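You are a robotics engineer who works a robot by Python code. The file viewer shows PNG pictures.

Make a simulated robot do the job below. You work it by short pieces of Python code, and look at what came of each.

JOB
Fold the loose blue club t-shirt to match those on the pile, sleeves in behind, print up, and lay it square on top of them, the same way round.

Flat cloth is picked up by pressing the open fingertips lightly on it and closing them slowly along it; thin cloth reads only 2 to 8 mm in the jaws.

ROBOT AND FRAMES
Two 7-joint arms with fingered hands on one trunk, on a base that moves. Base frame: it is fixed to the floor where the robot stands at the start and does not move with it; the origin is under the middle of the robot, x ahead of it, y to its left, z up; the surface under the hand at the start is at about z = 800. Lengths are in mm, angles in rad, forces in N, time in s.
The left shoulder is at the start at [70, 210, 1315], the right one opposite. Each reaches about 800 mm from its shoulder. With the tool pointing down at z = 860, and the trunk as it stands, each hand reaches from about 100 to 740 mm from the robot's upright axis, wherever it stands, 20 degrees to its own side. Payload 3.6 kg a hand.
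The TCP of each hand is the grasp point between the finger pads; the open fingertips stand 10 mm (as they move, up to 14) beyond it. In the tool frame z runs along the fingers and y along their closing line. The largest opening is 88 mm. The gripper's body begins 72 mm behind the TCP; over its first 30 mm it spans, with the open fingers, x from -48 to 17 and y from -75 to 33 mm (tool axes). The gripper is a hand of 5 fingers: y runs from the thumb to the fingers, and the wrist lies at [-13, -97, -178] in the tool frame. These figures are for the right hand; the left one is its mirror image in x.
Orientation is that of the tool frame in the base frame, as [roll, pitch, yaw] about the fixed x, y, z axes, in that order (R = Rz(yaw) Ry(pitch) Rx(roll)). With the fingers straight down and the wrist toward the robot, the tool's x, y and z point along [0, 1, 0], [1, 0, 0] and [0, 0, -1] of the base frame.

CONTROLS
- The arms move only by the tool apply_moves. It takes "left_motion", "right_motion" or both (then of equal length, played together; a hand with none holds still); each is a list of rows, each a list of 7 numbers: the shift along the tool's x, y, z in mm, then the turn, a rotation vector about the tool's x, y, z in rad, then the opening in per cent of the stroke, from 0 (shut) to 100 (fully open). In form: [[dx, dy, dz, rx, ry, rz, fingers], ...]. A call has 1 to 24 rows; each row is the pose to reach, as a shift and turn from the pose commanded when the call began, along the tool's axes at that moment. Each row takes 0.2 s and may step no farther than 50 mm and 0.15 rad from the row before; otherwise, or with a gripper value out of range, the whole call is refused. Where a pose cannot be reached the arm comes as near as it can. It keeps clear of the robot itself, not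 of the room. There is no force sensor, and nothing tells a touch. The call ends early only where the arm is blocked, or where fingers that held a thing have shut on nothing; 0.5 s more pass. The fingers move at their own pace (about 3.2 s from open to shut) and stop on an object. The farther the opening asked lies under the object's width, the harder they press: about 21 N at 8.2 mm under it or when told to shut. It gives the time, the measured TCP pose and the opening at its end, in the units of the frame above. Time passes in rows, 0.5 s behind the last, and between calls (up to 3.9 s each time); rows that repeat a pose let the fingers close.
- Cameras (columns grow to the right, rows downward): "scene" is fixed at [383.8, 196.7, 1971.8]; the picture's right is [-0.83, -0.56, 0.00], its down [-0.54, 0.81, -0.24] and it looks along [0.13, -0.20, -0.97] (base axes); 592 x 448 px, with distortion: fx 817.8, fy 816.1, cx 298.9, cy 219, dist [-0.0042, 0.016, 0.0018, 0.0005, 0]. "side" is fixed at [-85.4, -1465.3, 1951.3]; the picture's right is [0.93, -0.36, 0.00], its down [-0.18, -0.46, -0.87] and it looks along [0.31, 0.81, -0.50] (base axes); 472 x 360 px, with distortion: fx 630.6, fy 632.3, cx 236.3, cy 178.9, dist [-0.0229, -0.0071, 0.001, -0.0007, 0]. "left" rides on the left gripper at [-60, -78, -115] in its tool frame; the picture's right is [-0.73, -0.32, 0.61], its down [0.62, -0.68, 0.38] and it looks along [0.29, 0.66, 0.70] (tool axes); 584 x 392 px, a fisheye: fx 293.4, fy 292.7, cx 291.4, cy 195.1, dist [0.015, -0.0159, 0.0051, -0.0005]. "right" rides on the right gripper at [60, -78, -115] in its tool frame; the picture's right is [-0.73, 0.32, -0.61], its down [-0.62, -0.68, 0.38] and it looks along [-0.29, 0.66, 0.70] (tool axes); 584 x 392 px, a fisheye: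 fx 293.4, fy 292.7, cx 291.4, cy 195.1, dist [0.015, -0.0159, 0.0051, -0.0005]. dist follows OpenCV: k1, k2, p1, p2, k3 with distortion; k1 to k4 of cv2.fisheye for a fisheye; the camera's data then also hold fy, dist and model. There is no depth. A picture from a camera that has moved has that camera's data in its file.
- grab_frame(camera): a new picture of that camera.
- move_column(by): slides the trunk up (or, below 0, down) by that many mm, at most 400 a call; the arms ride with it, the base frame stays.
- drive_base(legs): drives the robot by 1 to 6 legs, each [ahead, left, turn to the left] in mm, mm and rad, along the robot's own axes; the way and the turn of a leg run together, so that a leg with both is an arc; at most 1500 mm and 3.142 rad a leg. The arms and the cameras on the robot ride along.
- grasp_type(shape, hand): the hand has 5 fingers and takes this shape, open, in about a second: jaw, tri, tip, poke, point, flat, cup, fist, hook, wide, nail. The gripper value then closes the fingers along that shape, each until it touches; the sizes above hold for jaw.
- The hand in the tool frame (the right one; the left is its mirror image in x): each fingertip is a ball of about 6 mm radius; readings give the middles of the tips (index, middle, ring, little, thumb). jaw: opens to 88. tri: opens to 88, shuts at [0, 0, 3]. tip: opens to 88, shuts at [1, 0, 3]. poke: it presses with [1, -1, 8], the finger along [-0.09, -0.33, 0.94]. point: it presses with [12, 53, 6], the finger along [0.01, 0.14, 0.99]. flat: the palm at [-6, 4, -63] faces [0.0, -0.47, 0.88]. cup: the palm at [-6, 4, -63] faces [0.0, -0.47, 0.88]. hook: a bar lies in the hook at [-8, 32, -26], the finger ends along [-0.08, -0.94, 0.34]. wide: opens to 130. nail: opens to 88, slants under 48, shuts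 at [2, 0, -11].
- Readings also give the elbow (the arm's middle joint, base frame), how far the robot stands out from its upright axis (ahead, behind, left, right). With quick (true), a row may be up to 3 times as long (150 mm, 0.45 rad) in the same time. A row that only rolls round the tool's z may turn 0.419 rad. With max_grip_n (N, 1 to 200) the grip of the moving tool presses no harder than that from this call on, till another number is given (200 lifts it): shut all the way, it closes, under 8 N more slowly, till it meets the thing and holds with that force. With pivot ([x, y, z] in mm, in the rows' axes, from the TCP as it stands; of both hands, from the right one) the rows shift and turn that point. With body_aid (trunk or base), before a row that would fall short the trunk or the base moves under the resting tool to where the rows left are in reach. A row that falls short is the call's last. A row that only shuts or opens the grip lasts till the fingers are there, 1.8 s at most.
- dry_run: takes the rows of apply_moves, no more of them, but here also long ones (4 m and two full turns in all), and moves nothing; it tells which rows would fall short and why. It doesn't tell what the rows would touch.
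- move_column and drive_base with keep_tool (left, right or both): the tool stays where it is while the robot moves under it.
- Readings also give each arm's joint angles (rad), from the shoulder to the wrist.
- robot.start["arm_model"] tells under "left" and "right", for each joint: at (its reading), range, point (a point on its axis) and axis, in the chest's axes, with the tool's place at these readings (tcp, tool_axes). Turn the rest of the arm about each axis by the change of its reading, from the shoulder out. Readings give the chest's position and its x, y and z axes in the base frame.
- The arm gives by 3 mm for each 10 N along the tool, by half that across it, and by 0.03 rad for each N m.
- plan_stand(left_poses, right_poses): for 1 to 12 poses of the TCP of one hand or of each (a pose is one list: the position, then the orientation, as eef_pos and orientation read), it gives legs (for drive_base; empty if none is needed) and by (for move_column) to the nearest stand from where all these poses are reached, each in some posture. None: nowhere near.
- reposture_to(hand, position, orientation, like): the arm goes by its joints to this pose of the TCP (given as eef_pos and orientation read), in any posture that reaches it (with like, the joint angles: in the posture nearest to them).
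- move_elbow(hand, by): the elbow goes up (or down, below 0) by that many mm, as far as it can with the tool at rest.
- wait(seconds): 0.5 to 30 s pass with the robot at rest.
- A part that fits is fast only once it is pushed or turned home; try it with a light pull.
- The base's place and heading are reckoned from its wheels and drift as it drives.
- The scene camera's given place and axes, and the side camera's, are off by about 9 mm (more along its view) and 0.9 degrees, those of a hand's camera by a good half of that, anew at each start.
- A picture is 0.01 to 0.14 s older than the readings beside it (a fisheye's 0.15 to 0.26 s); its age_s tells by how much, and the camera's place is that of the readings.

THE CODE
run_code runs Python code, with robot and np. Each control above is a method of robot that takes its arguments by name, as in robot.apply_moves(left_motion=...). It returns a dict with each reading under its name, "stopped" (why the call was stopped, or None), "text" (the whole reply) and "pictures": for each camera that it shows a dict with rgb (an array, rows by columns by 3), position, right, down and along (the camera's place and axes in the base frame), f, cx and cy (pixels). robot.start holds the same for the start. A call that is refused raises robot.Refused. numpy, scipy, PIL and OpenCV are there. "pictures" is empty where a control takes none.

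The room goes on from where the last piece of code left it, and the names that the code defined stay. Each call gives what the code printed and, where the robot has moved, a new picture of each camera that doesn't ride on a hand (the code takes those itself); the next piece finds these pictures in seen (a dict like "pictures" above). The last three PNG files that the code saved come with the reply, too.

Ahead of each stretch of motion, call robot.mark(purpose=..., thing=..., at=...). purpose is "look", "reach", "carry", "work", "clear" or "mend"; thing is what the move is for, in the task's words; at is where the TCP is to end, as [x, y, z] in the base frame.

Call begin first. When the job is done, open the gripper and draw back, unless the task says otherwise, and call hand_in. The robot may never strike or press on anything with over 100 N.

Request:
begin()

```text
The code runs in /workdir/runs/start0.
t: 0.0
left_eef_pos: [500.3, 232.2, 995.7]
left_orientation: [-3.142, 0.0, 1.571]
left_opening: 87.7
left_shape: jaw
left_fingertips: [[-4.7, 48.6, 1.9], [8.9, 50.7, 3.0], [22.9, 49.6, -0.1], [36.4, 47.4, -15.1], [0.0, -49.8, 0.7]]
left_joint angles: [0.291, 0.693, -0.41, 2.049, 0.429, -1.407, 0.613]
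left_elbow: [166.0, 397.0, 1090.0]
right_eef_pos: [568.4, -111.2, 1046.5]
right_orientation: [3.142, 0.0, 1.571]
right_opening: 87.7
right_shape: jaw
right_fingertips: [[4.5, 49.2, 1.2], [-8.9, 49.9, 3.4], [-23.2, 49.9, -0.1], [-36.9, 47.8, -15.9], [0.1, -50.0, 0.2]]
right_joint angles: [1.45, 0.658, -1.7, 1.801, 0.789, -1.189, 1.346]
right_elbow: [328.0, -375.0, 1280.0]
trunk travel left (down, up): [-851.0, 89.0]
robot x, y, heading: [1.9, 2.2, -0.004]
stands out: [630.0, 270.0, 480.0, 440.0]
chest position: [3.6, 0.4, 1315.0]
chest axes: [[1.0, 0.0, -0.0027], [0.0, 1.0, -0.0003], [0.0027, 0.0003, 1.0]]
at 0 s; pictures: scene, side
```

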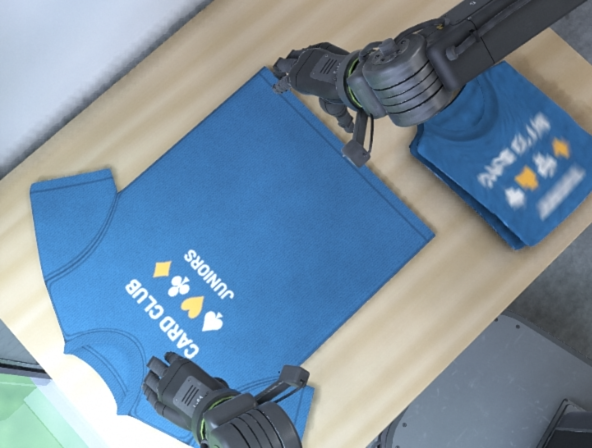

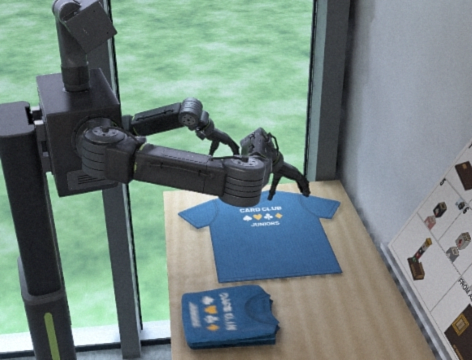

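```python
from PIL import Image
import cv2, json
s=robot.start
print({k:(v if k not in('pictures','text') else '...') for k,v in s.items()})
for k,p in s['pictures'].items():
    print(k,{kk:(vv if kk!='rgb' else vv.shape) for kk,vv in p.items()})
fl=robot.grab_frame(camera='left'); fr=robot.grab_frame(camera='right')
print(fl['text'])
for n,f in (('left',fl),('right',fr)):
    p=f['pictures'][n]
    print(n,{kk:(vv if kk!='rgb' else vv.shape) for kk,vv in p.items()})
    Image.fromarray(p['rgb']).resize((1168,784),Image.BICUBIC).save(n+'0.png')
Image.fromarray(s['pictures']['scene']['rgb']).resize((1480,1120),Image.BICUBIC).save('scene0.png')
```

```text
{'stopped': None, 'text': '...', 't': 0.0, 'left_eef_pos': [500.3, 232.2, 995.7], 'left_orientation': [-3.142, 0.0, 1.571], 'left_opening': 87.7, 'left_shape': 'jaw', 'left_fingertips': [[-4.7, 48.6, 1.9], [8.9, 50.7, 3.0], [22.9, 49.6, -0.1], [36.4, 47.4, -15.1], [0.0, -49.8, 0.7]], 'left_joint angles': [0.291, 0.693, -0.41, 2.049, 0.429, -1.407, 0.613], 'left_elbow': [166.0, 397.0, 1090.0], 'right_eef_pos': [568.4, -111.2, 1046.5], 'right_orientation': [3.142, 0.0, 1.571], 'right_opening': 87.7, 'right_shape': 'jaw', 'right_fingertips': [[4.5, 49.2, 1.2], [-8.9, 49.9, 3.4], [-23.2, 49.9, -0.1], [-36.9, 47.8, -15.9], [0.1, -50.0, 0.2]], 'right_joint angles': [1.45, 0.658, -1.7, 1.801, 0.789, -1.189, 1.346], 'right_elbow': [328.0, -375.0, 1280.0], 'trunk travel left (down, up)': [-851.0, 89.0], 'robot x, y, heading': [1.9, 2.2, -0.004], 'stands out': [630.0, 270.0, 480.0, 440.0], 'chest position': [3.6, 0.4, 1315.0], 'chest axes': [[1.0, 0.0, -0.0027], [0.0, 1.0, -0.0003], [0.0027, 0.0003, 1.0]], 'pictures': '...', 'arm_model': {'left': {'at': [0.29217, 0.69272, -0.41085, 2.04971, 0.42848, -1.40691, 0.61226], 'range':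 [[-1.15192, 2.96706], [-0.40143, 2.56563], [-2.56563, 2.56563], [0.03491, 2.51327], [-2.86234, 2.86234], [-1.41372, 1.41372], [-3.00197, 3.00197]], 'point': [[66.4, 142.0, 0.4], [66.4, 209.9, 0.4], [87.0, 268.7, -67.3], [162.7, 397.0, -224.8], [250.3, 356.5, -210.0], [397.1, 244.2, -138.9], [430.4, 244.2, -182.7]], 'axis': [[0.0, -1.0, -0.0003], [0.9568, -0.0001, 0.2906], [-0.2236, -0.6389, 0.7361], [-0.2119, -0.7052, -0.6765], [-0.7412, 0.5672, -0.359], [-0.4574, -0.8182, -0.3482], [-0.6056, 0.0, 0.7957]], 'slides': [False, False, False, False, False, False, False], 'tcp': [494.8, 231.6, -316.3], 'tool_axes': [[0.0001, 1.0, 0.0001], [1.0, -0.0001, 0.0048], [0.0048, 0.0001, -1.0]]}, 'right': {'at': [1.45037, 0.65816, -1.69925, 1.8017, 0.78924, -1.18787, 1.34547], 'range': [[-1.15192, 2.96706], [-0.40143, 2.56563], [-2.56563, 2.56563], [0.03491, 2.51327], [-2.86234, 2.86234], [-1.41372, 1.41372], [-3.00197, 3.00197]], 'point': [[66.4, -142.7, 0.3], [66.4, -210.7, 0.3], [138.7, -267.0, -8.3], [324.5, -375.5, -34.1], [387.2, -303.3, -54.0], [464.8, -124.4, -88.0], [498.2, -124.4, -131.7]], 'axis': [[0.0, -1.0, -0.0003], [-0.1174, 0.0003, -0.9931], [0.7857, -0.6116, -0.0931], [0.1943, 0.1011, 0.9757], [0.392, 0.9038, -0.1717], [0.7752, -0.224, 0.5907], [0.606, -0.0004, -0.7954]], 'slides': [False, False, False, False, False, False, False], 'tcp': [562.7, -111.8, -265.3], 'tool_axes': [[0.0008, 1.0, 0.0], [1.0, -0.0008, 0.0053], [0.0053, 0.0, -1.0]]}}}
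scene {'position': array([ 383.8,  196.7, 1971.8]), 'right': array([-0.8316, -0.5554,  0.    ]), 'down': array([-0.5393,  0.8076, -0.2387]), 'along': array([ 0.1326, -0.1985, -0.9711]), 'f': 817.8, 'cx': 298.9, 'cy': 219.0, 'fy': 816.1, 'dist': array([-0.0042,  0.016 ,  0.0018,  0.0005,  0.    ]), 'model': 'radial', 'age_s': 0.088, 'rgb': (448, 592, 3)}
right {'position': array([ 489.9,  -50.3, 1161.7]), 'right': array([ 0.3235, -0.7255,  0.6075]), 'down': array([-0.6819, -0.6238, -0.3819]), 'along': array([ 0.6559, -0.2907, -0.6966]), 'f': 293.4, 'cx': 291.4, 'cy': 195.1, 'fy': 292.7, 'dist': array([ 0.015 , -0.0159,  0.0051, -0.0005]), 'model': 'fisheye', 'age_s': 0.228, 'rgb': (392, 584, 3)}
left {'position': array([ 422.7,  172.5, 1109.7]), 'right': array([-0.3236, -0.7265, -0.6062]), 'down': array([-0.6821,  0.6231, -0.3827]), 'along': array([ 0.6558,  0.2897, -0.6971]), 'f': 293.4, 'cx': 291.4, 'cy': 195.1, 'fy': 292.7, 'dist': array([ 0.015 , -0.0159,  0.0051, -0.0005]), 'model': 'fisheye', 'age_s': 0.222, 'rgb': (392, 584, 3)}
side {'position': array([  -85.4, -1465.3,  1951.3]), 'right': array([ 0.9344, -0.3564,  0.    ]), 'down': array([-0.1773, -0.4648, -0.8675]), 'along': array([ 0.3091,  0.8105, -0.4975]), 'f': 630.6, 'cx': 236.3, 'cy': 178.9, 'fy': 632.3, 'dist': array([-0.0229, -0.0071,  0.001 , -0.0007,  0.    ]), 'model': 'radial', 'age_s': 0.059, 'rgb': (360, 472, 3)}
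taken
left {'position': array([ 422.7,  172.5, 1109.7]), 'right': array([-0.3236, -0.7265, -0.6062]), 'down': array([-0.6821,  0.6231, -0.3827]), 'along': array([ 0.6558,  0.2897, -0.6971]), 'f': 293.4, 'cx': 291.4, 'cy': 195.1, 'fy': 292.7, 'dist': array([ 0.015 , -0.0159,  0.0051, -0.0005]), 'model': 'fisheye', 'age_s': 0.222, 'rgb': (392, 584, 3)}
right {'position': array([ 489.9,  -50.3, 1161.7]), 'right': array([ 0.3235, -0.7255,  0.6075]), 'down': array([-0.6819, -0.6238, -0.3819]), 'along': array([ 0.6559, -0.2907, -0.6966]), 'f': 293.4, 'cx': 291.4, 'cy': 195.1, 'fy': 292.7, 'dist': array([ 0.015 , -0.0159,  0.0051, -0.0005]), 'model': 'fisheye', 'age_s': 0.228, 'rgb': (392, 584, 3)}
at 0 s; pictures: left0.png, right0.png, scene0.png
```

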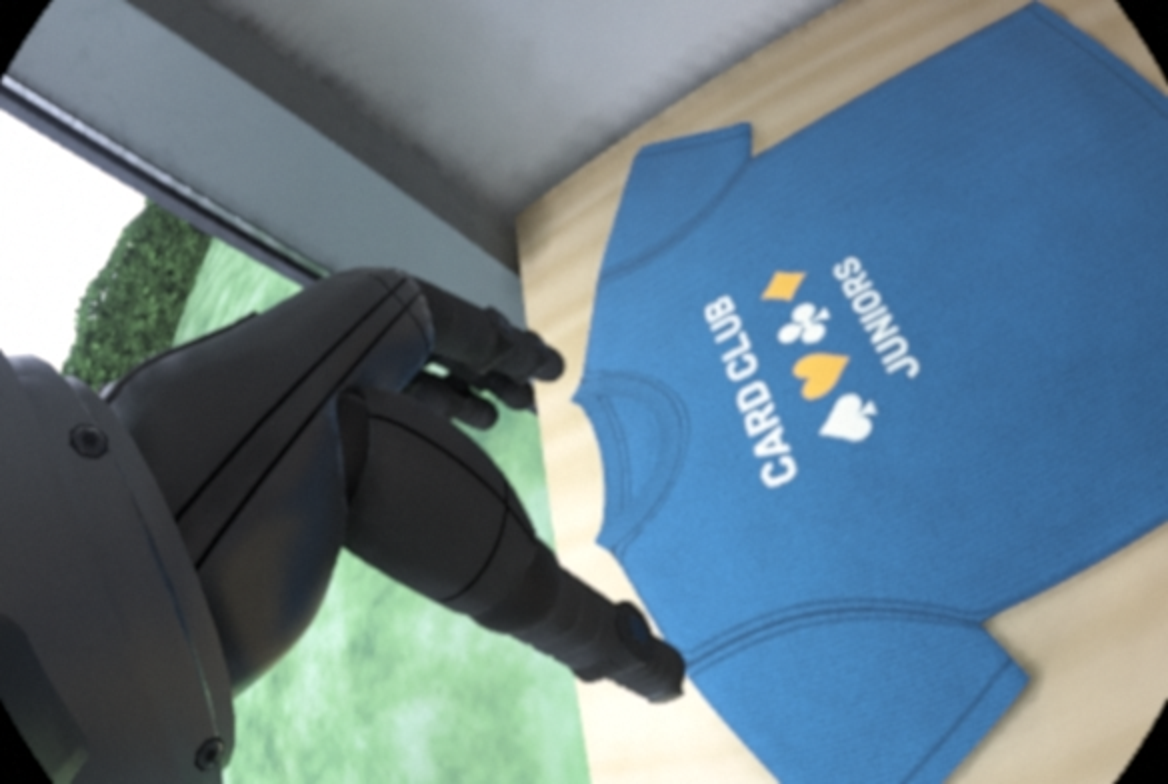

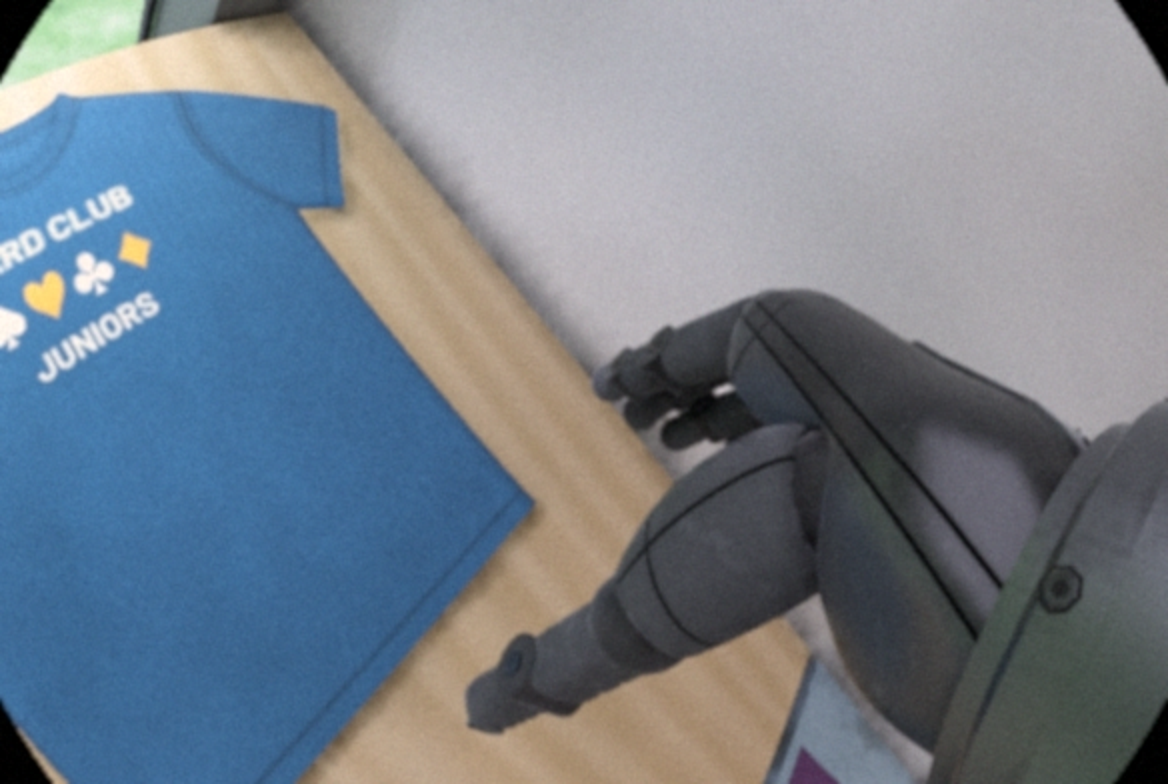

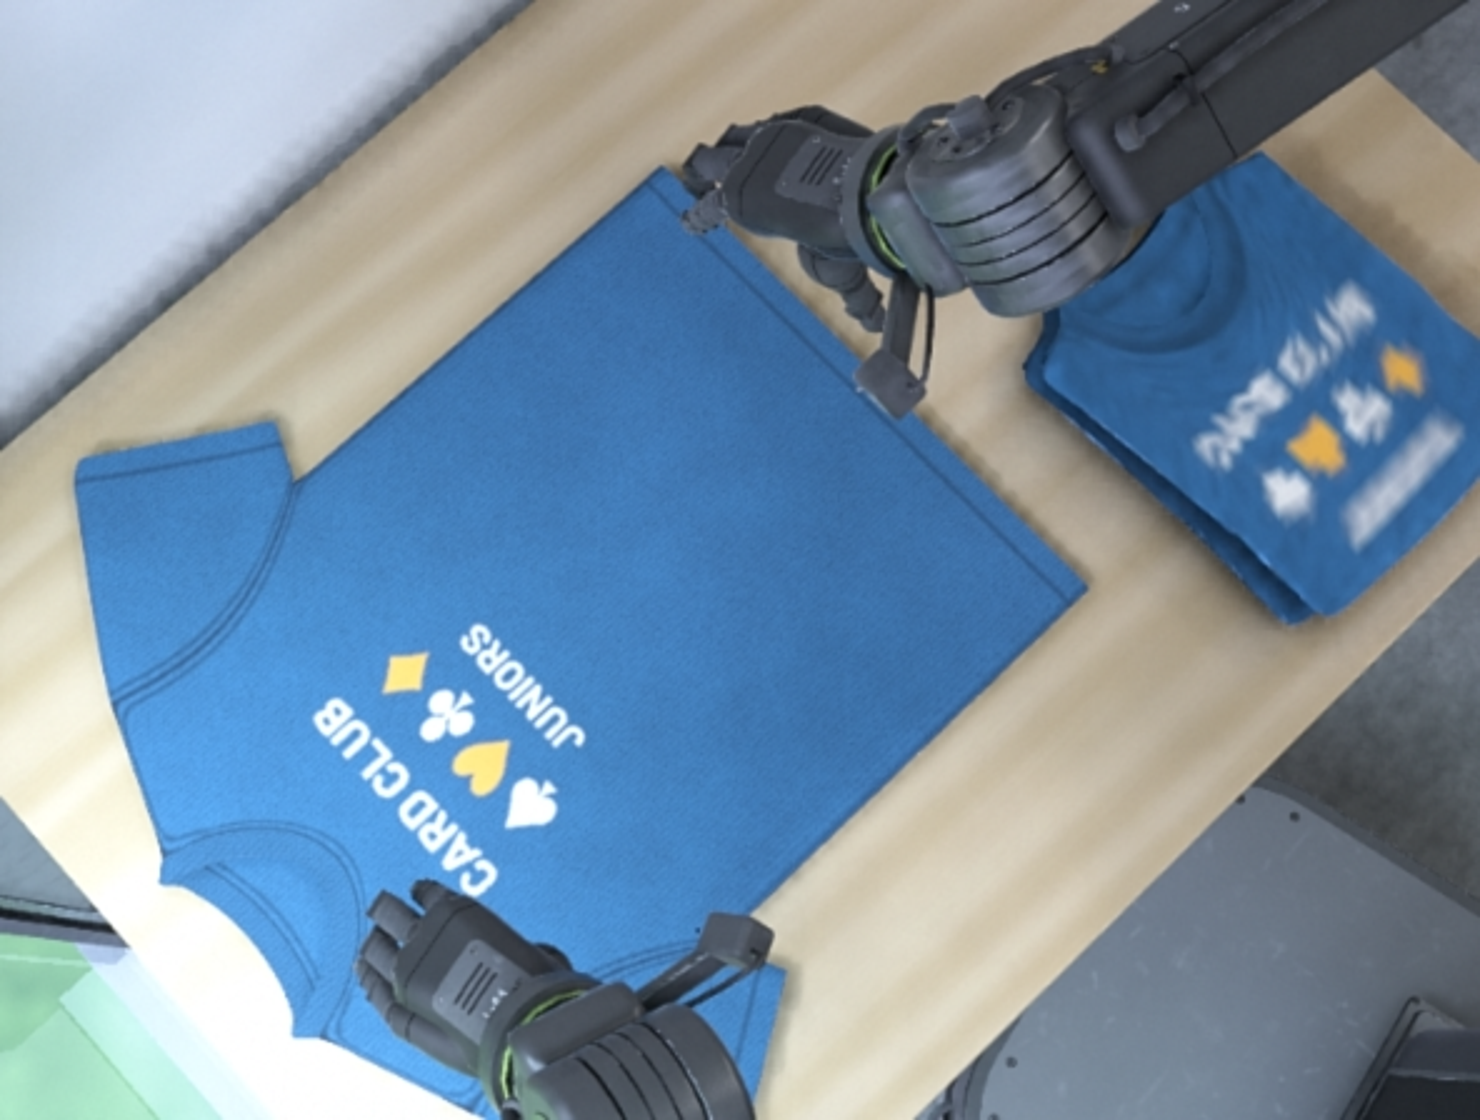

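```python
from scipy.spatial.transform import Rotation as Rot
from PIL import ImageDraw
def axes(p):
    R=np.array([p['right'],p['down'],p['along']],float)
    u,_,vt=np.linalg.svd(R); return u@vt
def proj(p,P):
    P=np.asarray(P,float); sh=P.shape[:-1]
    X=(P.reshape(-1,3)-p['position'])@axes(p).T
    d=p['dist']
    if p['model']=='fisheye':
        r=np.hypot(X[:,0],X[:,1]); th=np.arctan2(r,X[:,2])
        td=th*(1+d[0]*th**2+d[1]*th**4+d[2]*th**6+d[3]*th**8)
        x=X[:,0]/np.maximum(r,1e-9)*td; y=X[:,1]/np.maximum(r,1e-9)*td
        bad=th>1.4
    else:
        a=X[:,0]/X[:,2]; b=X[:,1]/X[:,2]; r2=a*a+b*b
        k=1+d[0]*r2+d[1]*r2**2+d[4]*r2**3
        x=a*k+2*d[2]*a*b+d[3]*(r2+2*a*a); y=b*k+d[2]*(r2+2*b*b)+2*d[3]*a*b
        bad=X[:,2]<=0
    uv=np.stack([p['f']*x+p['cx'],p['fy']*y+p['cy']],-1); uv[bad]=-100
    return uv.reshape(sh+(2,))
def ray(p,u,v):
    K=np.array([[p['f'],0,p['cx']],[0,p['fy'],p['cy']],[0,0,1]])
    pt=np.array([[[u,v]]],float)
    if p['model']=='fisheye': n=cv2.fisheye.undistortPoints(pt,K,np.array(p['dist'],float))[0,0]
    else: n=cv2.undistortPoints(pt,K,np.array(p['dist'],float))[0,0]
    d=axes(p).T@np.array([n[0],n[1],1.]); return d/np.linalg.norm(d)
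def hit(p,u,v,z=800):
    d=ray(p,u,v); return p['position']+d*(z-p['position'][2])/d[2]
def tri(obs):
    A=np.zeros((3,3));b=np.zeros(3)
    for p,u,v in obs:
        d=ray(p,u,v);M=np.eye(3)-np.outer(d,d);A+=M;b+=M@p['position']
    X=np.linalg.solve(A,b)
    return X,[np.round(proj(p,X)-[u,v],1) for p,u,v in obs]
def ortho(p,z=800,xr=(150,1000),yr=(-650,600),s=1.0,grid=50,name=None,marks=()):
    # picture: up = +x, left = +y
    xs=np.arange(xr[1],xr[0],-1/s); ys=np.arange(yr[1],yr[0],-1/s)
    X,Y=np.meshgrid(xs,ys,indexing='ij')
    uv=proj(p,np.stack([X,Y,np.full_like(X,z)],-1)).astype(np.float32)
    im=cv2.remap(p['rgb'],uv[...,0],uv[...,1],cv2.INTER_CUBIC)
    if grid:
        ov=im.copy()
        for x in range(int(np.ceil(xr[0]/grid))*grid,xr[1],grid):
            r=int(round((xr[1]-x)*s)); cv2.line(ov,(0,r),(im.shape[1],r),(255,0,0) if x%100==0 else (255,255,255),1)
        for y in range(int(np.ceil(yr[0]/grid))*grid,yr[1],grid):
            c=int(round((yr[1]-y)*s)); cv2.line(ov,(c,0),(c,im.shape[0]),(255,0,0) if y%100==0 else (255,255,255),1)
        im=cv2.addWeighted(im,0.75,ov,0.25,0)
        for x in range(int(np.ceil(xr[0]/100))*100,xr[1],100):
            cv2.putText(im,str(x),(2,int((xr[1]-x)*s)-2),0,0.45,(255,0,0),1)
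        for y in range(int(np.ceil(yr[0]/100))*100,yr[1],100):
            cv2.putText(im,str(y),(int((yr[1]-y)*s)+2,12),0,0.45,(255,0,0),1)
    for m in marks:
        cv2.circle(im,(int((yr[1]-m[1])*s),int((xr[1]-m[0])*s)),3,(255,0,255),-1)
    if name: Image.fromarray(im).save(name)
    return im
S0=s['pictures']; L0=fl['pictures']['left']; R0=fr['pictures']['right']
ortho(S0['scene'],name='o_scene.png'); ortho(S0['side'],name='o_side.png')
Image.fromarray(S0['side']['rgb'][170:360,150:400]).resize((1250,950),Image.BICUBIC).save('side0.png')
```

```text
at 0 s; pictures: o_scene.png, o_side.png, side0.png
```

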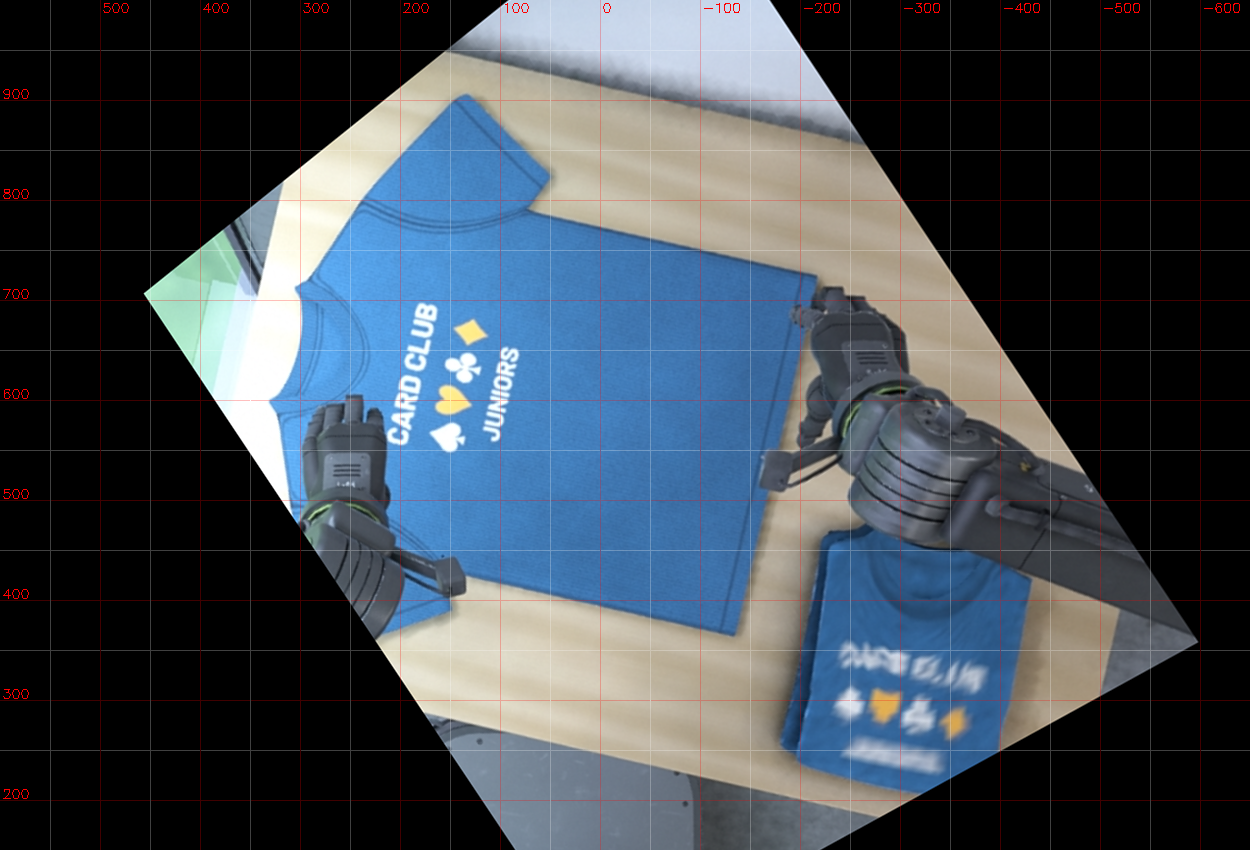

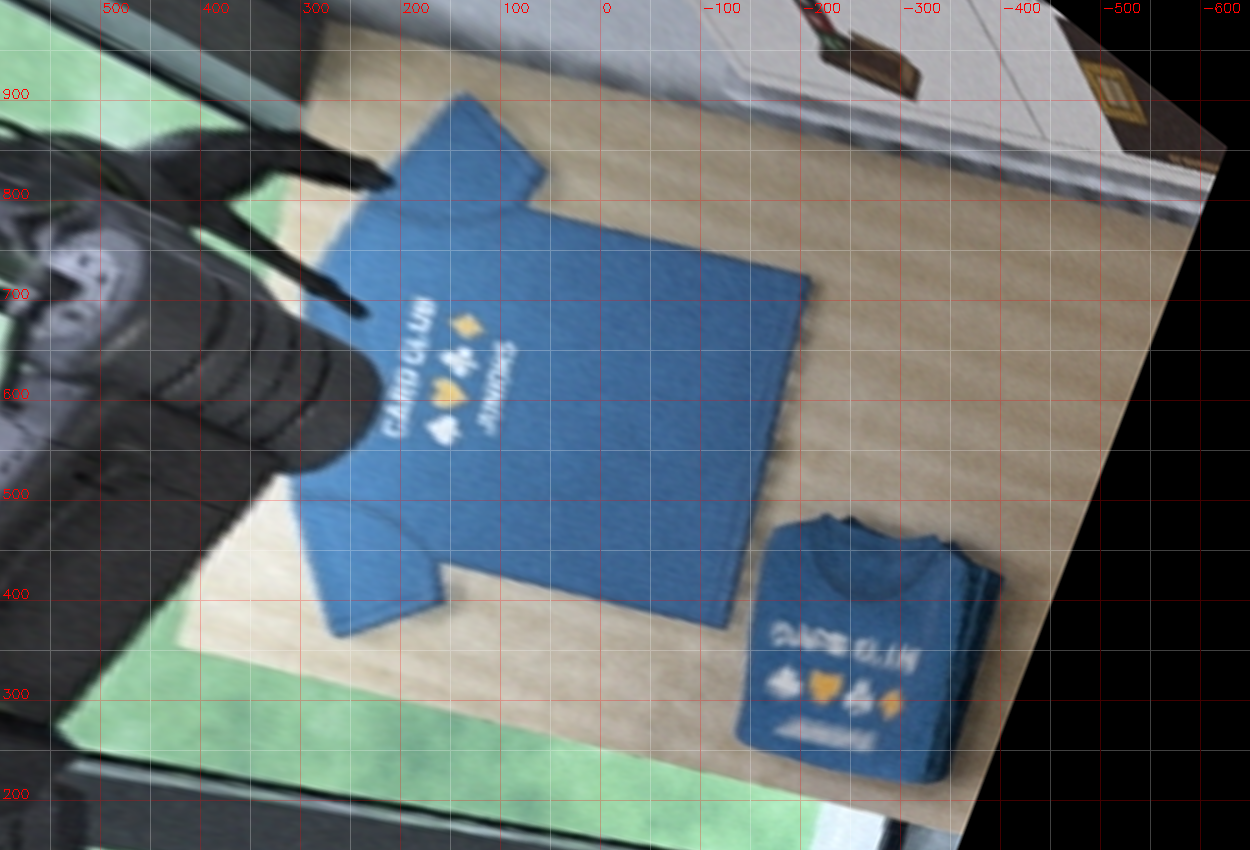

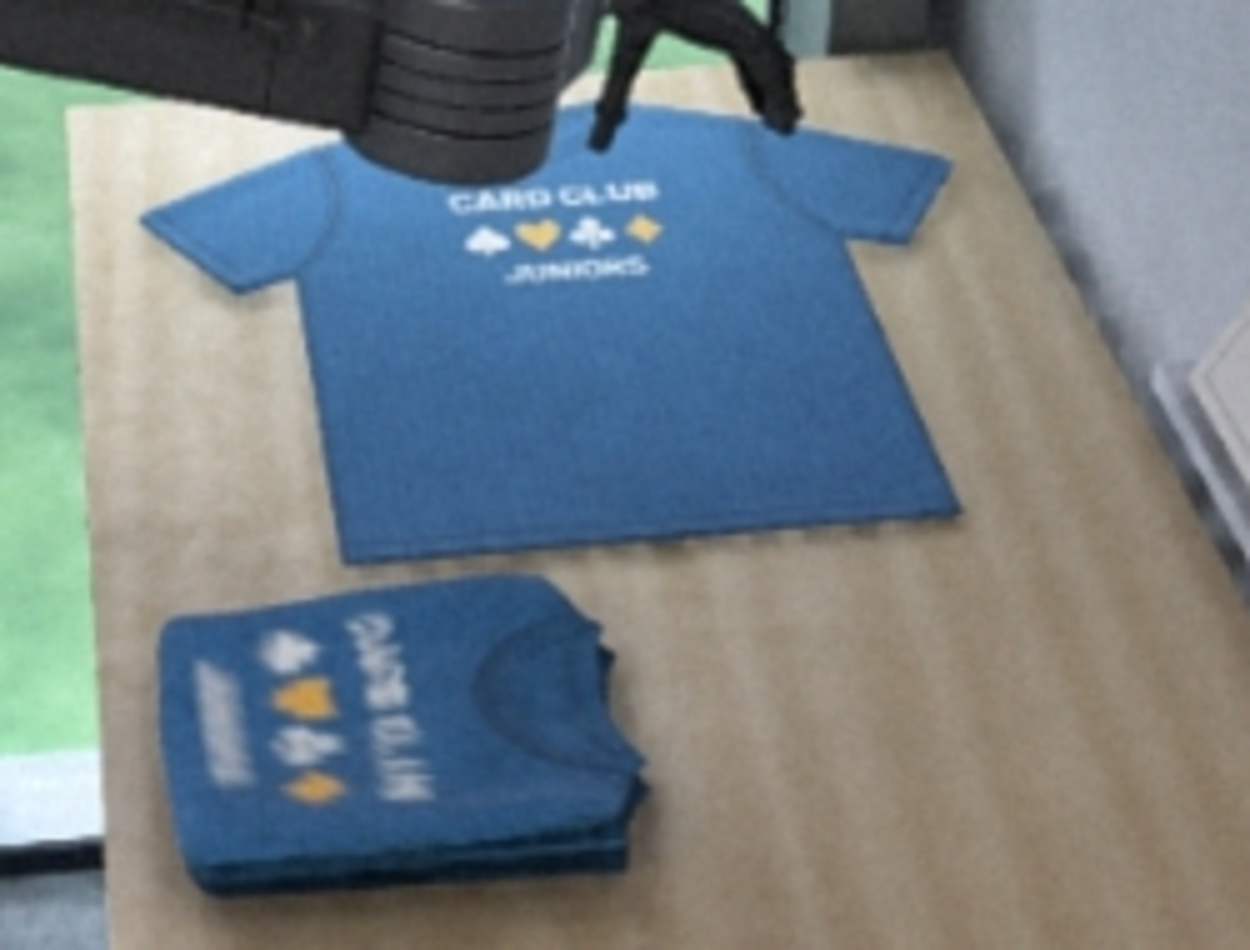

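```python
def crop(p,u0,v0,u1,v1,k,name,gain=1.0,gamma=1.0):
    im=p['rgb'].astype(np.float32)
    M=np.array([[k,0,-u0*k],[0,k,-v0*k]],np.float32)
    o=cv2.warpAffine(im,M,(int((u1-u0)*k),int((v1-v0)*k)),flags=cv2.INTER_CUBIC)
    o=(np.clip(o*gain/255,0,1)**gamma*255).astype(np.uint8)
    if name: Image.fromarray(o).save(name)
    return o
def avg(cam,n=6):
    ps=[robot.grab_frame(camera=cam)['pictures'][cam] for _ in range(n)]
    p=dict(ps[-1]); p['rgb']=np.mean([q['rgb'].astype(float) for q in ps],0).round().astype(np.uint8); return p
SC0=avg('scene'); SD0=avg('side'); L0=avg('left',4); R0=avg('right',4)
crop(SC0,392,40,592,260,5,'a.png',1.2,0.8)
crop(SD0,170,270,290,360,10,'b.png',1.3,0.8)
# blob centres of the four suits
def blobs(p,roi):
    im=p['rgb'].astype(float); u0,v0,u1,v1=roi
    m=(im[...,0]-0.62*im[...,2]>10); mm=np.zeros_like(m); mm[v0:v1,u0:u1]=m[v0:v1,u0:u1]
    n,lab,st,c=cv2.connectedComponentsWithStats(mm.astype(np.uint8))
    return [(np.round(c[i],2).tolist(),int(st[i,4]),im[lab==i].mean(0).round().tolist()) for i in range(1,n) if st[i,4]>12]
for n,p,roi in (('scene',SC0,(145,250,230,340)),('side',SD0,(238,211,286,222)),('left',L0,(375,128,445,228)),('right',R0,(0,112,80,178)),('pile scene',SC0,(500,130,575,212)),('pile side',SD0,(198,292,222,335))):
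    print(n); [print('  ',b) for b in blobs(p,roi)]
```

```text
scene
   ([206.44, 273.23], 572, [204.0, 229.0, 245.0])
   ([161.63, 268.8], 245, [225.0, 219.0, 163.0])
   ([178.4, 286.04], 301, [230.0, 244.0, 252.0])
   ([145.75, 293.1], 20, [221.0, 244.0, 254.0])
   ([153.88, 308.35], 195, [216.0, 240.0, 253.0])
   ([192.68, 305.7], 376, [231.0, 223.0, 160.0])
   ([211.84, 321.23], 313, [235.0, 246.0, 253.0])
   ([172.14, 329.16], 319, [218.0, 240.0, 252.0])
side
   ([267.74, 216.11], 35, [181.0, 206.0, 230.0])
   ([278.18, 215.29], 34, [167.0, 173.0, 163.0])
   ([247.03, 217.81], 37, [187.0, 210.0, 232.0])
   ([257.13, 216.22], 46, [181.0, 181.0, 159.0])
left
   ([432.17, 150.41], 596, [171.0, 190.0, 207.0])
   ([391.38, 142.37], 260, [193.0, 174.0, 129.0])
   ([402.0, 162.16], 361, [200.0, 214.0, 224.0])
   ([376.15, 181.67], 33, [185.0, 205.0, 224.0])
   ([409.26, 186.21], 501, [207.0, 183.0, 123.0])
   ([442.96, 180.46], 24, [159.0, 182.0, 204.0])
   ([382.48, 211.31], 450, [191.0, 208.0, 224.0])
   ([424.23, 209.13], 461, [212.0, 222.0, 229.0])
right
   ([31.9, 114.96], 118, [198.0, 217.0, 235.0])
   ([10.19, 123.72], 311, [209.0, 224.0, 237.0])
   ([66.99, 124.51], 252, [212.0, 198.0, 153.0])
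   ([45.74, 136.85], 335, [218.0, 225.0, 234.0])
   ([22.64, 146.84], 403, [222.0, 206.0, 150.0])
   ([53.78, 162.98], 659, [196.0, 208.0, 224.0])
   ([5.33, 163.51], 231, [227.0, 232.0, 237.0])
pile scene
   ([534.01, 133.17], 71, [141.0, 161.0, 186.0])
   ([518.9, 144.38], 178, [148.0, 166.0, 191.0])
   ([529.0, 141.81], 16, [136.0, 159.0, 186.0])
   ([560.48, 147.75], 283, [158.0, 140.0, 113.0])
   ([505.49, 158.58], 207, [166.0, 182.0, 203.0])
   ([544.9, 164.6], 320, [167.0, 182.0, 201.0])
   ([526.99, 178.59], 398, [179.0, 154.0, 110.0])
   ([558.02, 192.6], 602, [156.0, 171.0, 193.0])
   ([514.66, 196.87], 256, [181.0, 195.0, 213.0])
pile side
   ([210.32, 313.27], 321, [142.0, 141.0, 137.0])
at 0 s; pictures: a.png, b.png
```

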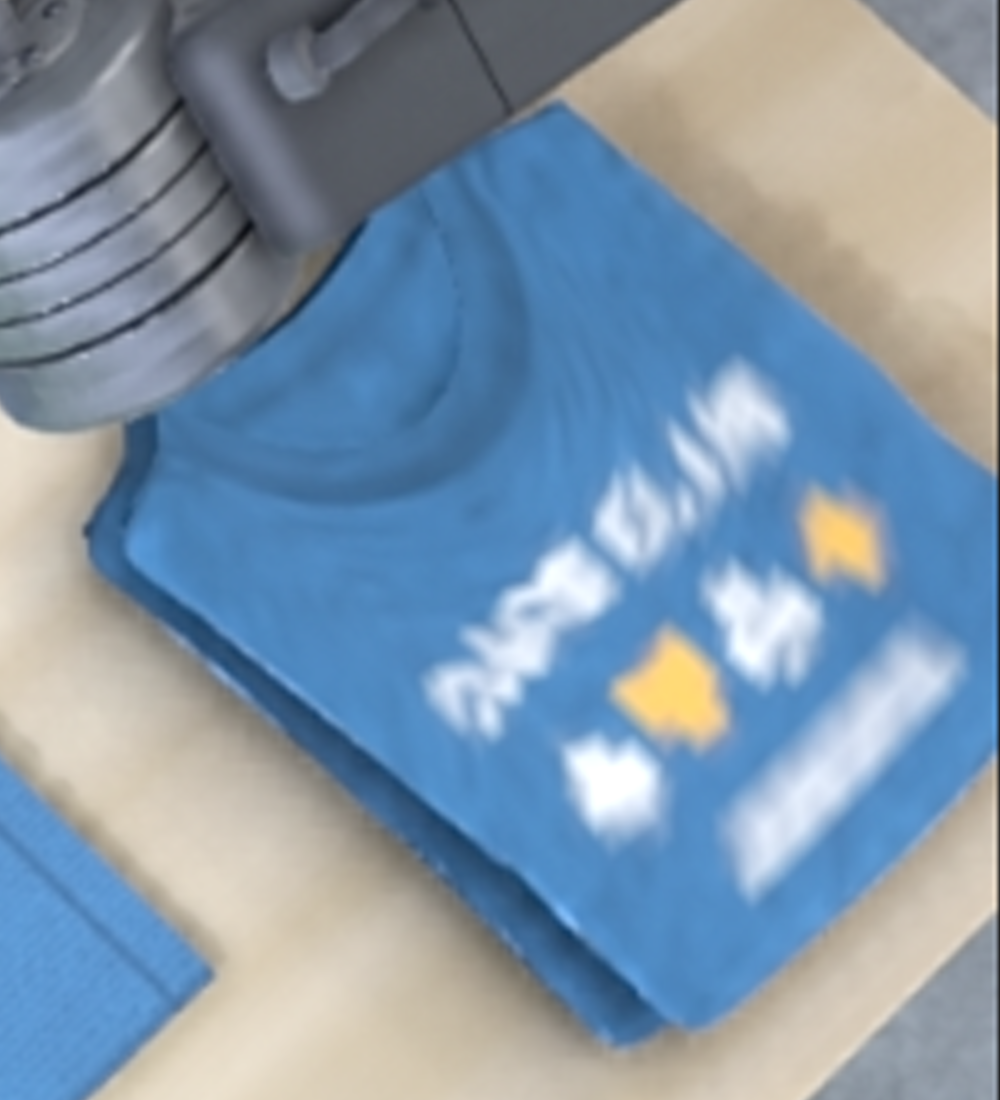

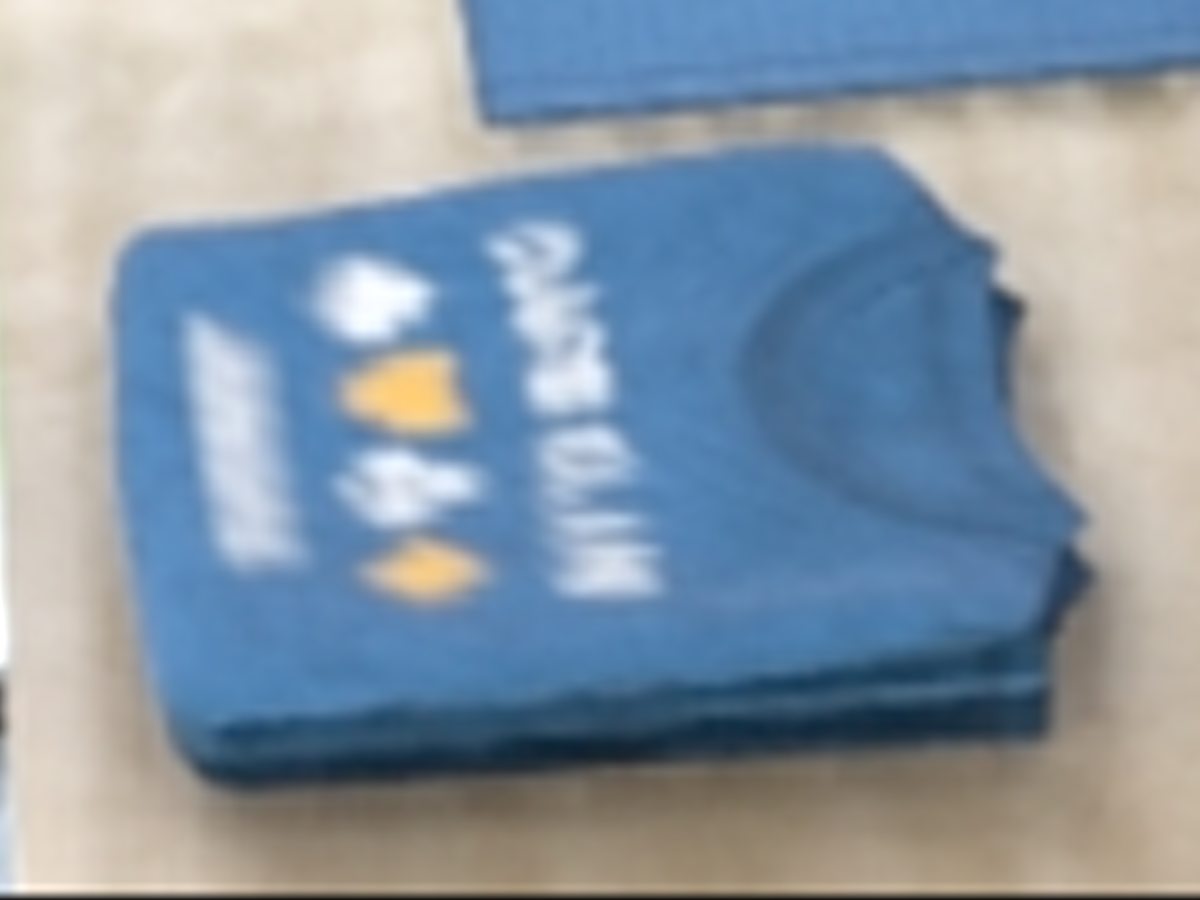

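```python
from scipy.optimize import least_squares
OBS={
'hemF':dict(scene=(264.9,66.1),left=(517.8,0.3),right=(267.3,251.3),side=(342.0,272.4)),
'hemN':dict(scene=(435.1,234.7),side=(218.2,282.4)),
'pitF':dict(scene=(118.1,192.9),left=(375.8,78.3),right=(149.8,104.8),side=(318.8,217.6)),
'slF1':dict(scene=(109.3,168.1),left=(374.8,61.3),right=(172.3,102.8),side=(331.2,218.4)),
'slF2':dict(scene=(30.1,184.5),left=(318.3,76.3),right=(167.8,53.8),side=(340.2,201.6)),
'colF':dict(scene=(63.7,352.5),left=(286.3,199.3),right=(29.8,46.8)),
'colN':dict(scene=(116.9,414.5),left=(297.8,270.3)),
'pitN':dict(left=(492.8,310.8),side=(209.2,225.4)),
'slN1':dict(scene=(314.1,387.7),left=(514.8,339.8),side=(197.2,228.4)),
'dia':dict(scene=(161.63,268.8),side=(278.18,215.29),left=(391.38,142.37),right=(66.99,124.51)),
'club':dict(scene=(178.4,286.04),side=(267.74,216.11),left=(402.0,162.16),right=(45.74,136.85)),
'heart':dict(scene=(192.68,305.7),side=(257.13,216.22),left=(409.26,186.21),right=(22.64,146.84)),
'spade':dict(scene=(211.84,321.23),side=(247.03,217.81),left=(424.23,209.13)),
}
CAM=dict(scene=SC0,side=SD0,left=L0,right=R0)
def pose(r,h): return np.array(r[h+'_eef_pos'],float),Rot.from_euler('xyz',r[h+'_orientation']).as_matrix()
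def tipsw(r,h):
    p,R=pose(r,h); return p+np.array(r[h+'_fingertips'])@R.T
TL=tipsw(s,'left');TR=tipsw(s,'right')
KN=[('left',TL[4],(329.8,338.8),2.5),('left',TL[0],(273.8,181.3),2),('right',TR[4],(244.8,353.8),2.5),('right',TR[0],(304.8,190.3),2),('side',TR[4],(269.2,198.2),1),('scene',TR[4],(349.3,127.5),2)]
for c,P,uv,_ in KN: print(c,proj(CAM[c],P).round(1),uv)
def adj(p,d):
    q=dict(p); q['position']=p['position']+d[:3]
    A=axes(p)@Rot.from_rotvec(d[3:6]).as_matrix().T
    q['right'],q['down'],q['along']=A; return q
names=list(OBS); cn=list(CAM)
def res(x):
    r=[];C={c:adj(CAM[c],x[6*i:6*i+6]) for i,c in enumerate(cn)}
    for i,c in enumerate(cn):
        sp,sr=(5.5,0.009) if i<2 else (3,0.005)
        r+=list(x[6*i:6*i+3]/sp)+list(x[6*i+3:6*i+6]/sr)
    for j,n in enumerate(names):
        P=[x[25+2*j],x[26+2*j],x[24]]
        for c,uv in OBS[n].items(): r+=list((proj(C[c],P)-uv)/(0.4 if j>8 else 0.8))
    for c,P,uv,sg in KN: r+=list((proj(C[c],P)-uv)/sg)
    return np.array(r)
x0=np.r_[np.zeros(24),800,np.concatenate([hit(CAM[list(OBS[n])[0]],*list(OBS[n].values())[0])[:2] for n in names])]
so=least_squares(res,x0,x_scale='jac'); x=so.x
cov=np.linalg.inv(so.jac.T@so.jac)
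print('z',x[24],np.sqrt(cov[24,24]),'rms',np.sqrt(np.mean(so.fun**2)))
DC={c:x[6*i:6*i+6] for i,c in enumerate(cn)}
for c in cn: print(c,DC[c][:3].round(1),np.degrees(DC[c][3:]).round(2))
PT={n:np.array([x[25+2*j],x[26+2*j],x[24]]) for j,n in enumerate(names)}
C0={c:adj(CAM[c],DC[c]) for c in cn}
PT['slN2']=hit(C0['side'],177.2,213.4,x[24])
hm=(PT['hemF']+PT['hemN'])/2; cm=(PT['colF']+PT['colN'])/2
U=(cm-hm)/np.linalg.norm(cm-hm); V=np.array([U[1],-U[0],0]); print('ang',np.degrees(np.arctan2(V[1],V[0])),hm,hm@V,hm@U)
for n in PT: print(n,PT[n].round(1),'v,u',round((PT[n]-hm)@V,1),round((PT[n]-hm)@U,1))
pile={'heart':((526.99,178.59),(210.6,309.5)),'dia':((560.48,147.75),(212.5,327.2)),'spade':((514.66,196.87),(207.3,299.8)),'club':((544.9,164.6),(210.8,318.8)),'jun':((560.5,192.6),(194.2,314.5)),'shL':((417.4,150),(258,285)),'colL':((424,123),(269.8,295)),'shR':((504,60),(273.8,332.5)),'nearL':((530,245.5),(182.5,293.8))}
for n,(a,b) in pile.items():
    X,e=tri([(C0['scene'],*a),(C0['side'],*b)]); print(n,X.round(1),'V,U',round(X@V,1),round(X@U,1),e)
```

```text
left [331.3 339.1] (329.8, 338.8)
left [274.2 183. ] (273.8, 181.3)
right [252.9 338.7] (244.8, 353.8)
right [310.  183.1] (304.8, 190.3)
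side [266.  196.6] (269.2, 198.2)
scene [348.3 135.4] (349.3, 127.5)
z 801.4072772171028 2.0269442970673675 rms 0.520247138765269
scene [-0.3  1.1 -4.5] [ 0.49 -0.05 -0.56]
side [-3.2 -0.   2.2] [0.05 0.04 0.17]
left [-1.9 -0.7  1.1] [-0.11 -0.07 -0.02]
right [ 6.6 -0.4  1. ] [ 0.1  -0.17  0.1 ]
ang -13.523980853100415 [ 539.42707245 -162.88221908  801.40727722] 562.5602930098178 -32.219567315932494
hemF [ 716.5 -205.4  801.4] v,u 182.1 0.1
hemN [ 362.3 -120.4  801.4] v,u -182.1 -0.1
pitF [787.6  80.6 801.4] v,u 184.4 294.8
slF1 [821.6  57.6 801.4] v,u 222.8 280.3
slF2 [904.7 142.8 801.4] v,u 283.6 382.7
colF [713.4 311.4 801.4] v,u 58.2 501.8
colN [600.3 339.  801.4] v,u -58.2 502.2
pitN [428.2 164.3 801.4] v,u -184.6 292.2
slN1 [390.3 160.6 801.4] v,u -220.6 279.6
dia [667.  138.8 801.4] v,u 53.5 323.2
club [632.  146.  801.4] v,u 17.8 322.0
heart [598.7 158.4 801.4] v,u -17.6 326.2
spade [563.1 161.6 801.4] v,u -52.8 321.0
slN2 [354.2 269.9 801.4] v,u -281.3 377.5
heart [ 295.  -255.3  833.2] V,U 346.6 -179.2 [array([-0.2, -0.3]), array([-0.2,  0. ])]
dia [ 277.6 -321.8  835.1] V,U 345.2 -248.0 [array([-0.3, -0.3]), array([-0.2,  0. ])]
spade [ 297.1 -220.4  837.4] V,U 340.4 -144.8 [array([-0.5, -0.5]), array([-0.4,  0. ])]
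club [ 284.  -288.3  832.5] V,U 343.6 -213.9 [array([-0.4, -0.4]), array([-0.3,  0. ])]
jun [ 246.4 -262.1  837. ] V,U 300.9 -197.2 [array([-1., -1.]), array([-0.8,  0. ])]
shL [ 449.8 -206.5  832.6] V,U 485.6 -95.6 [array([-0.3, -0.3]), array([-0.2,  0. ])]
colL [ 465.1 -250.2  826.7] V,U 510.7 -134.5 [array([-0.9, -1.1]), array([-0.7,  0.1])]
shR [ 414.6 -396.1  836.8] V,U 495.7 -288.1 [array([-0.2, -0.2]), array([-0.2,  0. ])]
nearL [ 243.3 -170.9  835.2] V,U 276.5 -109.3 [array([-0.3, -0.3]), array([-0.2,  0. ])]
at 0 s; pictures: none, as the robot has not moved
```

```python
def W(v,u,z): return v*V+u*U+np.array([0,0,z])
def VU(P): P=np.asarray(P); return np.array([P@V,P@U,P[...,2]]).T
def orthoVU(p,z=801,vr=(200,950),ur=(-400,560),s=1.3,grid=50,name=None,marks=(),gamma=1.0,gain=1.0):
    vs=np.arange(vr[1],vr[0],-1/s); us=np.arange(ur[1],ur[0],-1/s)
    A,B=np.meshgrid(vs,us,indexing='ij')
    P=A[...,None]*V+B[...,None]*U+np.array([0,0,z])
    uv=proj(p,P).astype(np.float32)
    im=cv2.remap(p['rgb'],uv[...,0],uv[...,1],cv2.INTER_CUBIC)
    im=(np.clip(im.astype(float)*gain/255,0,1)**gamma*255).astype(np.uint8)
    if grid:
        ov=im.copy()
        for x in range(int(np.ceil(vr[0]/grid))*grid,vr[1],grid):
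            r=int(round((vr[1]-x)*s)); cv2.line(ov,(0,r),(im.shape[1],r),(255,0,0) if x%100==0 else (255,255,255),1)
        for y in range(int(np.ceil(ur[0]/grid))*grid,ur[1],grid):
            c=int(round((ur[1]-y)*s)); cv2.line(ov,(c,0),(c,im.shape[0]),(255,0,0) if y%100==0 else (255,255,255),1)
        im=cv2.addWeighted(im,0.75,ov,0.25,0)
        st=100 if s<2 else 50
        for x in range(int(np.ceil(vr[0]/st))*st,vr[1],st):
            cv2.putText(im,str(x),(2,int((vr[1]-x)*s)-2),0,0.45,(255,0,0),1)
        for y in range(int(np.ceil(ur[0]/st))*st,ur[1],st):
            cv2.putText(im,str(y),(int((ur[1]-y)*s)+2,12),0,0.45,(255,0,0),1)
    for m in marks:
        cv2.circle(im,(int((ur[1]-m[1])*s),int((vr[1]-m[0])*s)),3,(255,0,255),-1)
    if name: Image.fromarray(im).save(name)
    return im
a=orthoVU(C0['scene'],834,(220,570),(-340,-60),2.5,gain=1.2); b=orthoVU(C0['side'],834,(220,570),(-340,-60),2.5,gain=1.3)
Image.fromarray(np.hstack([a,b])).save('a.png')
orthoVU(C0['scene'],801.4,name='b.png')
orthoVU(C0['left'],801.4,name='c.png')
```

```text
at 0 s; pictures: a.png, b.png, c.png
```

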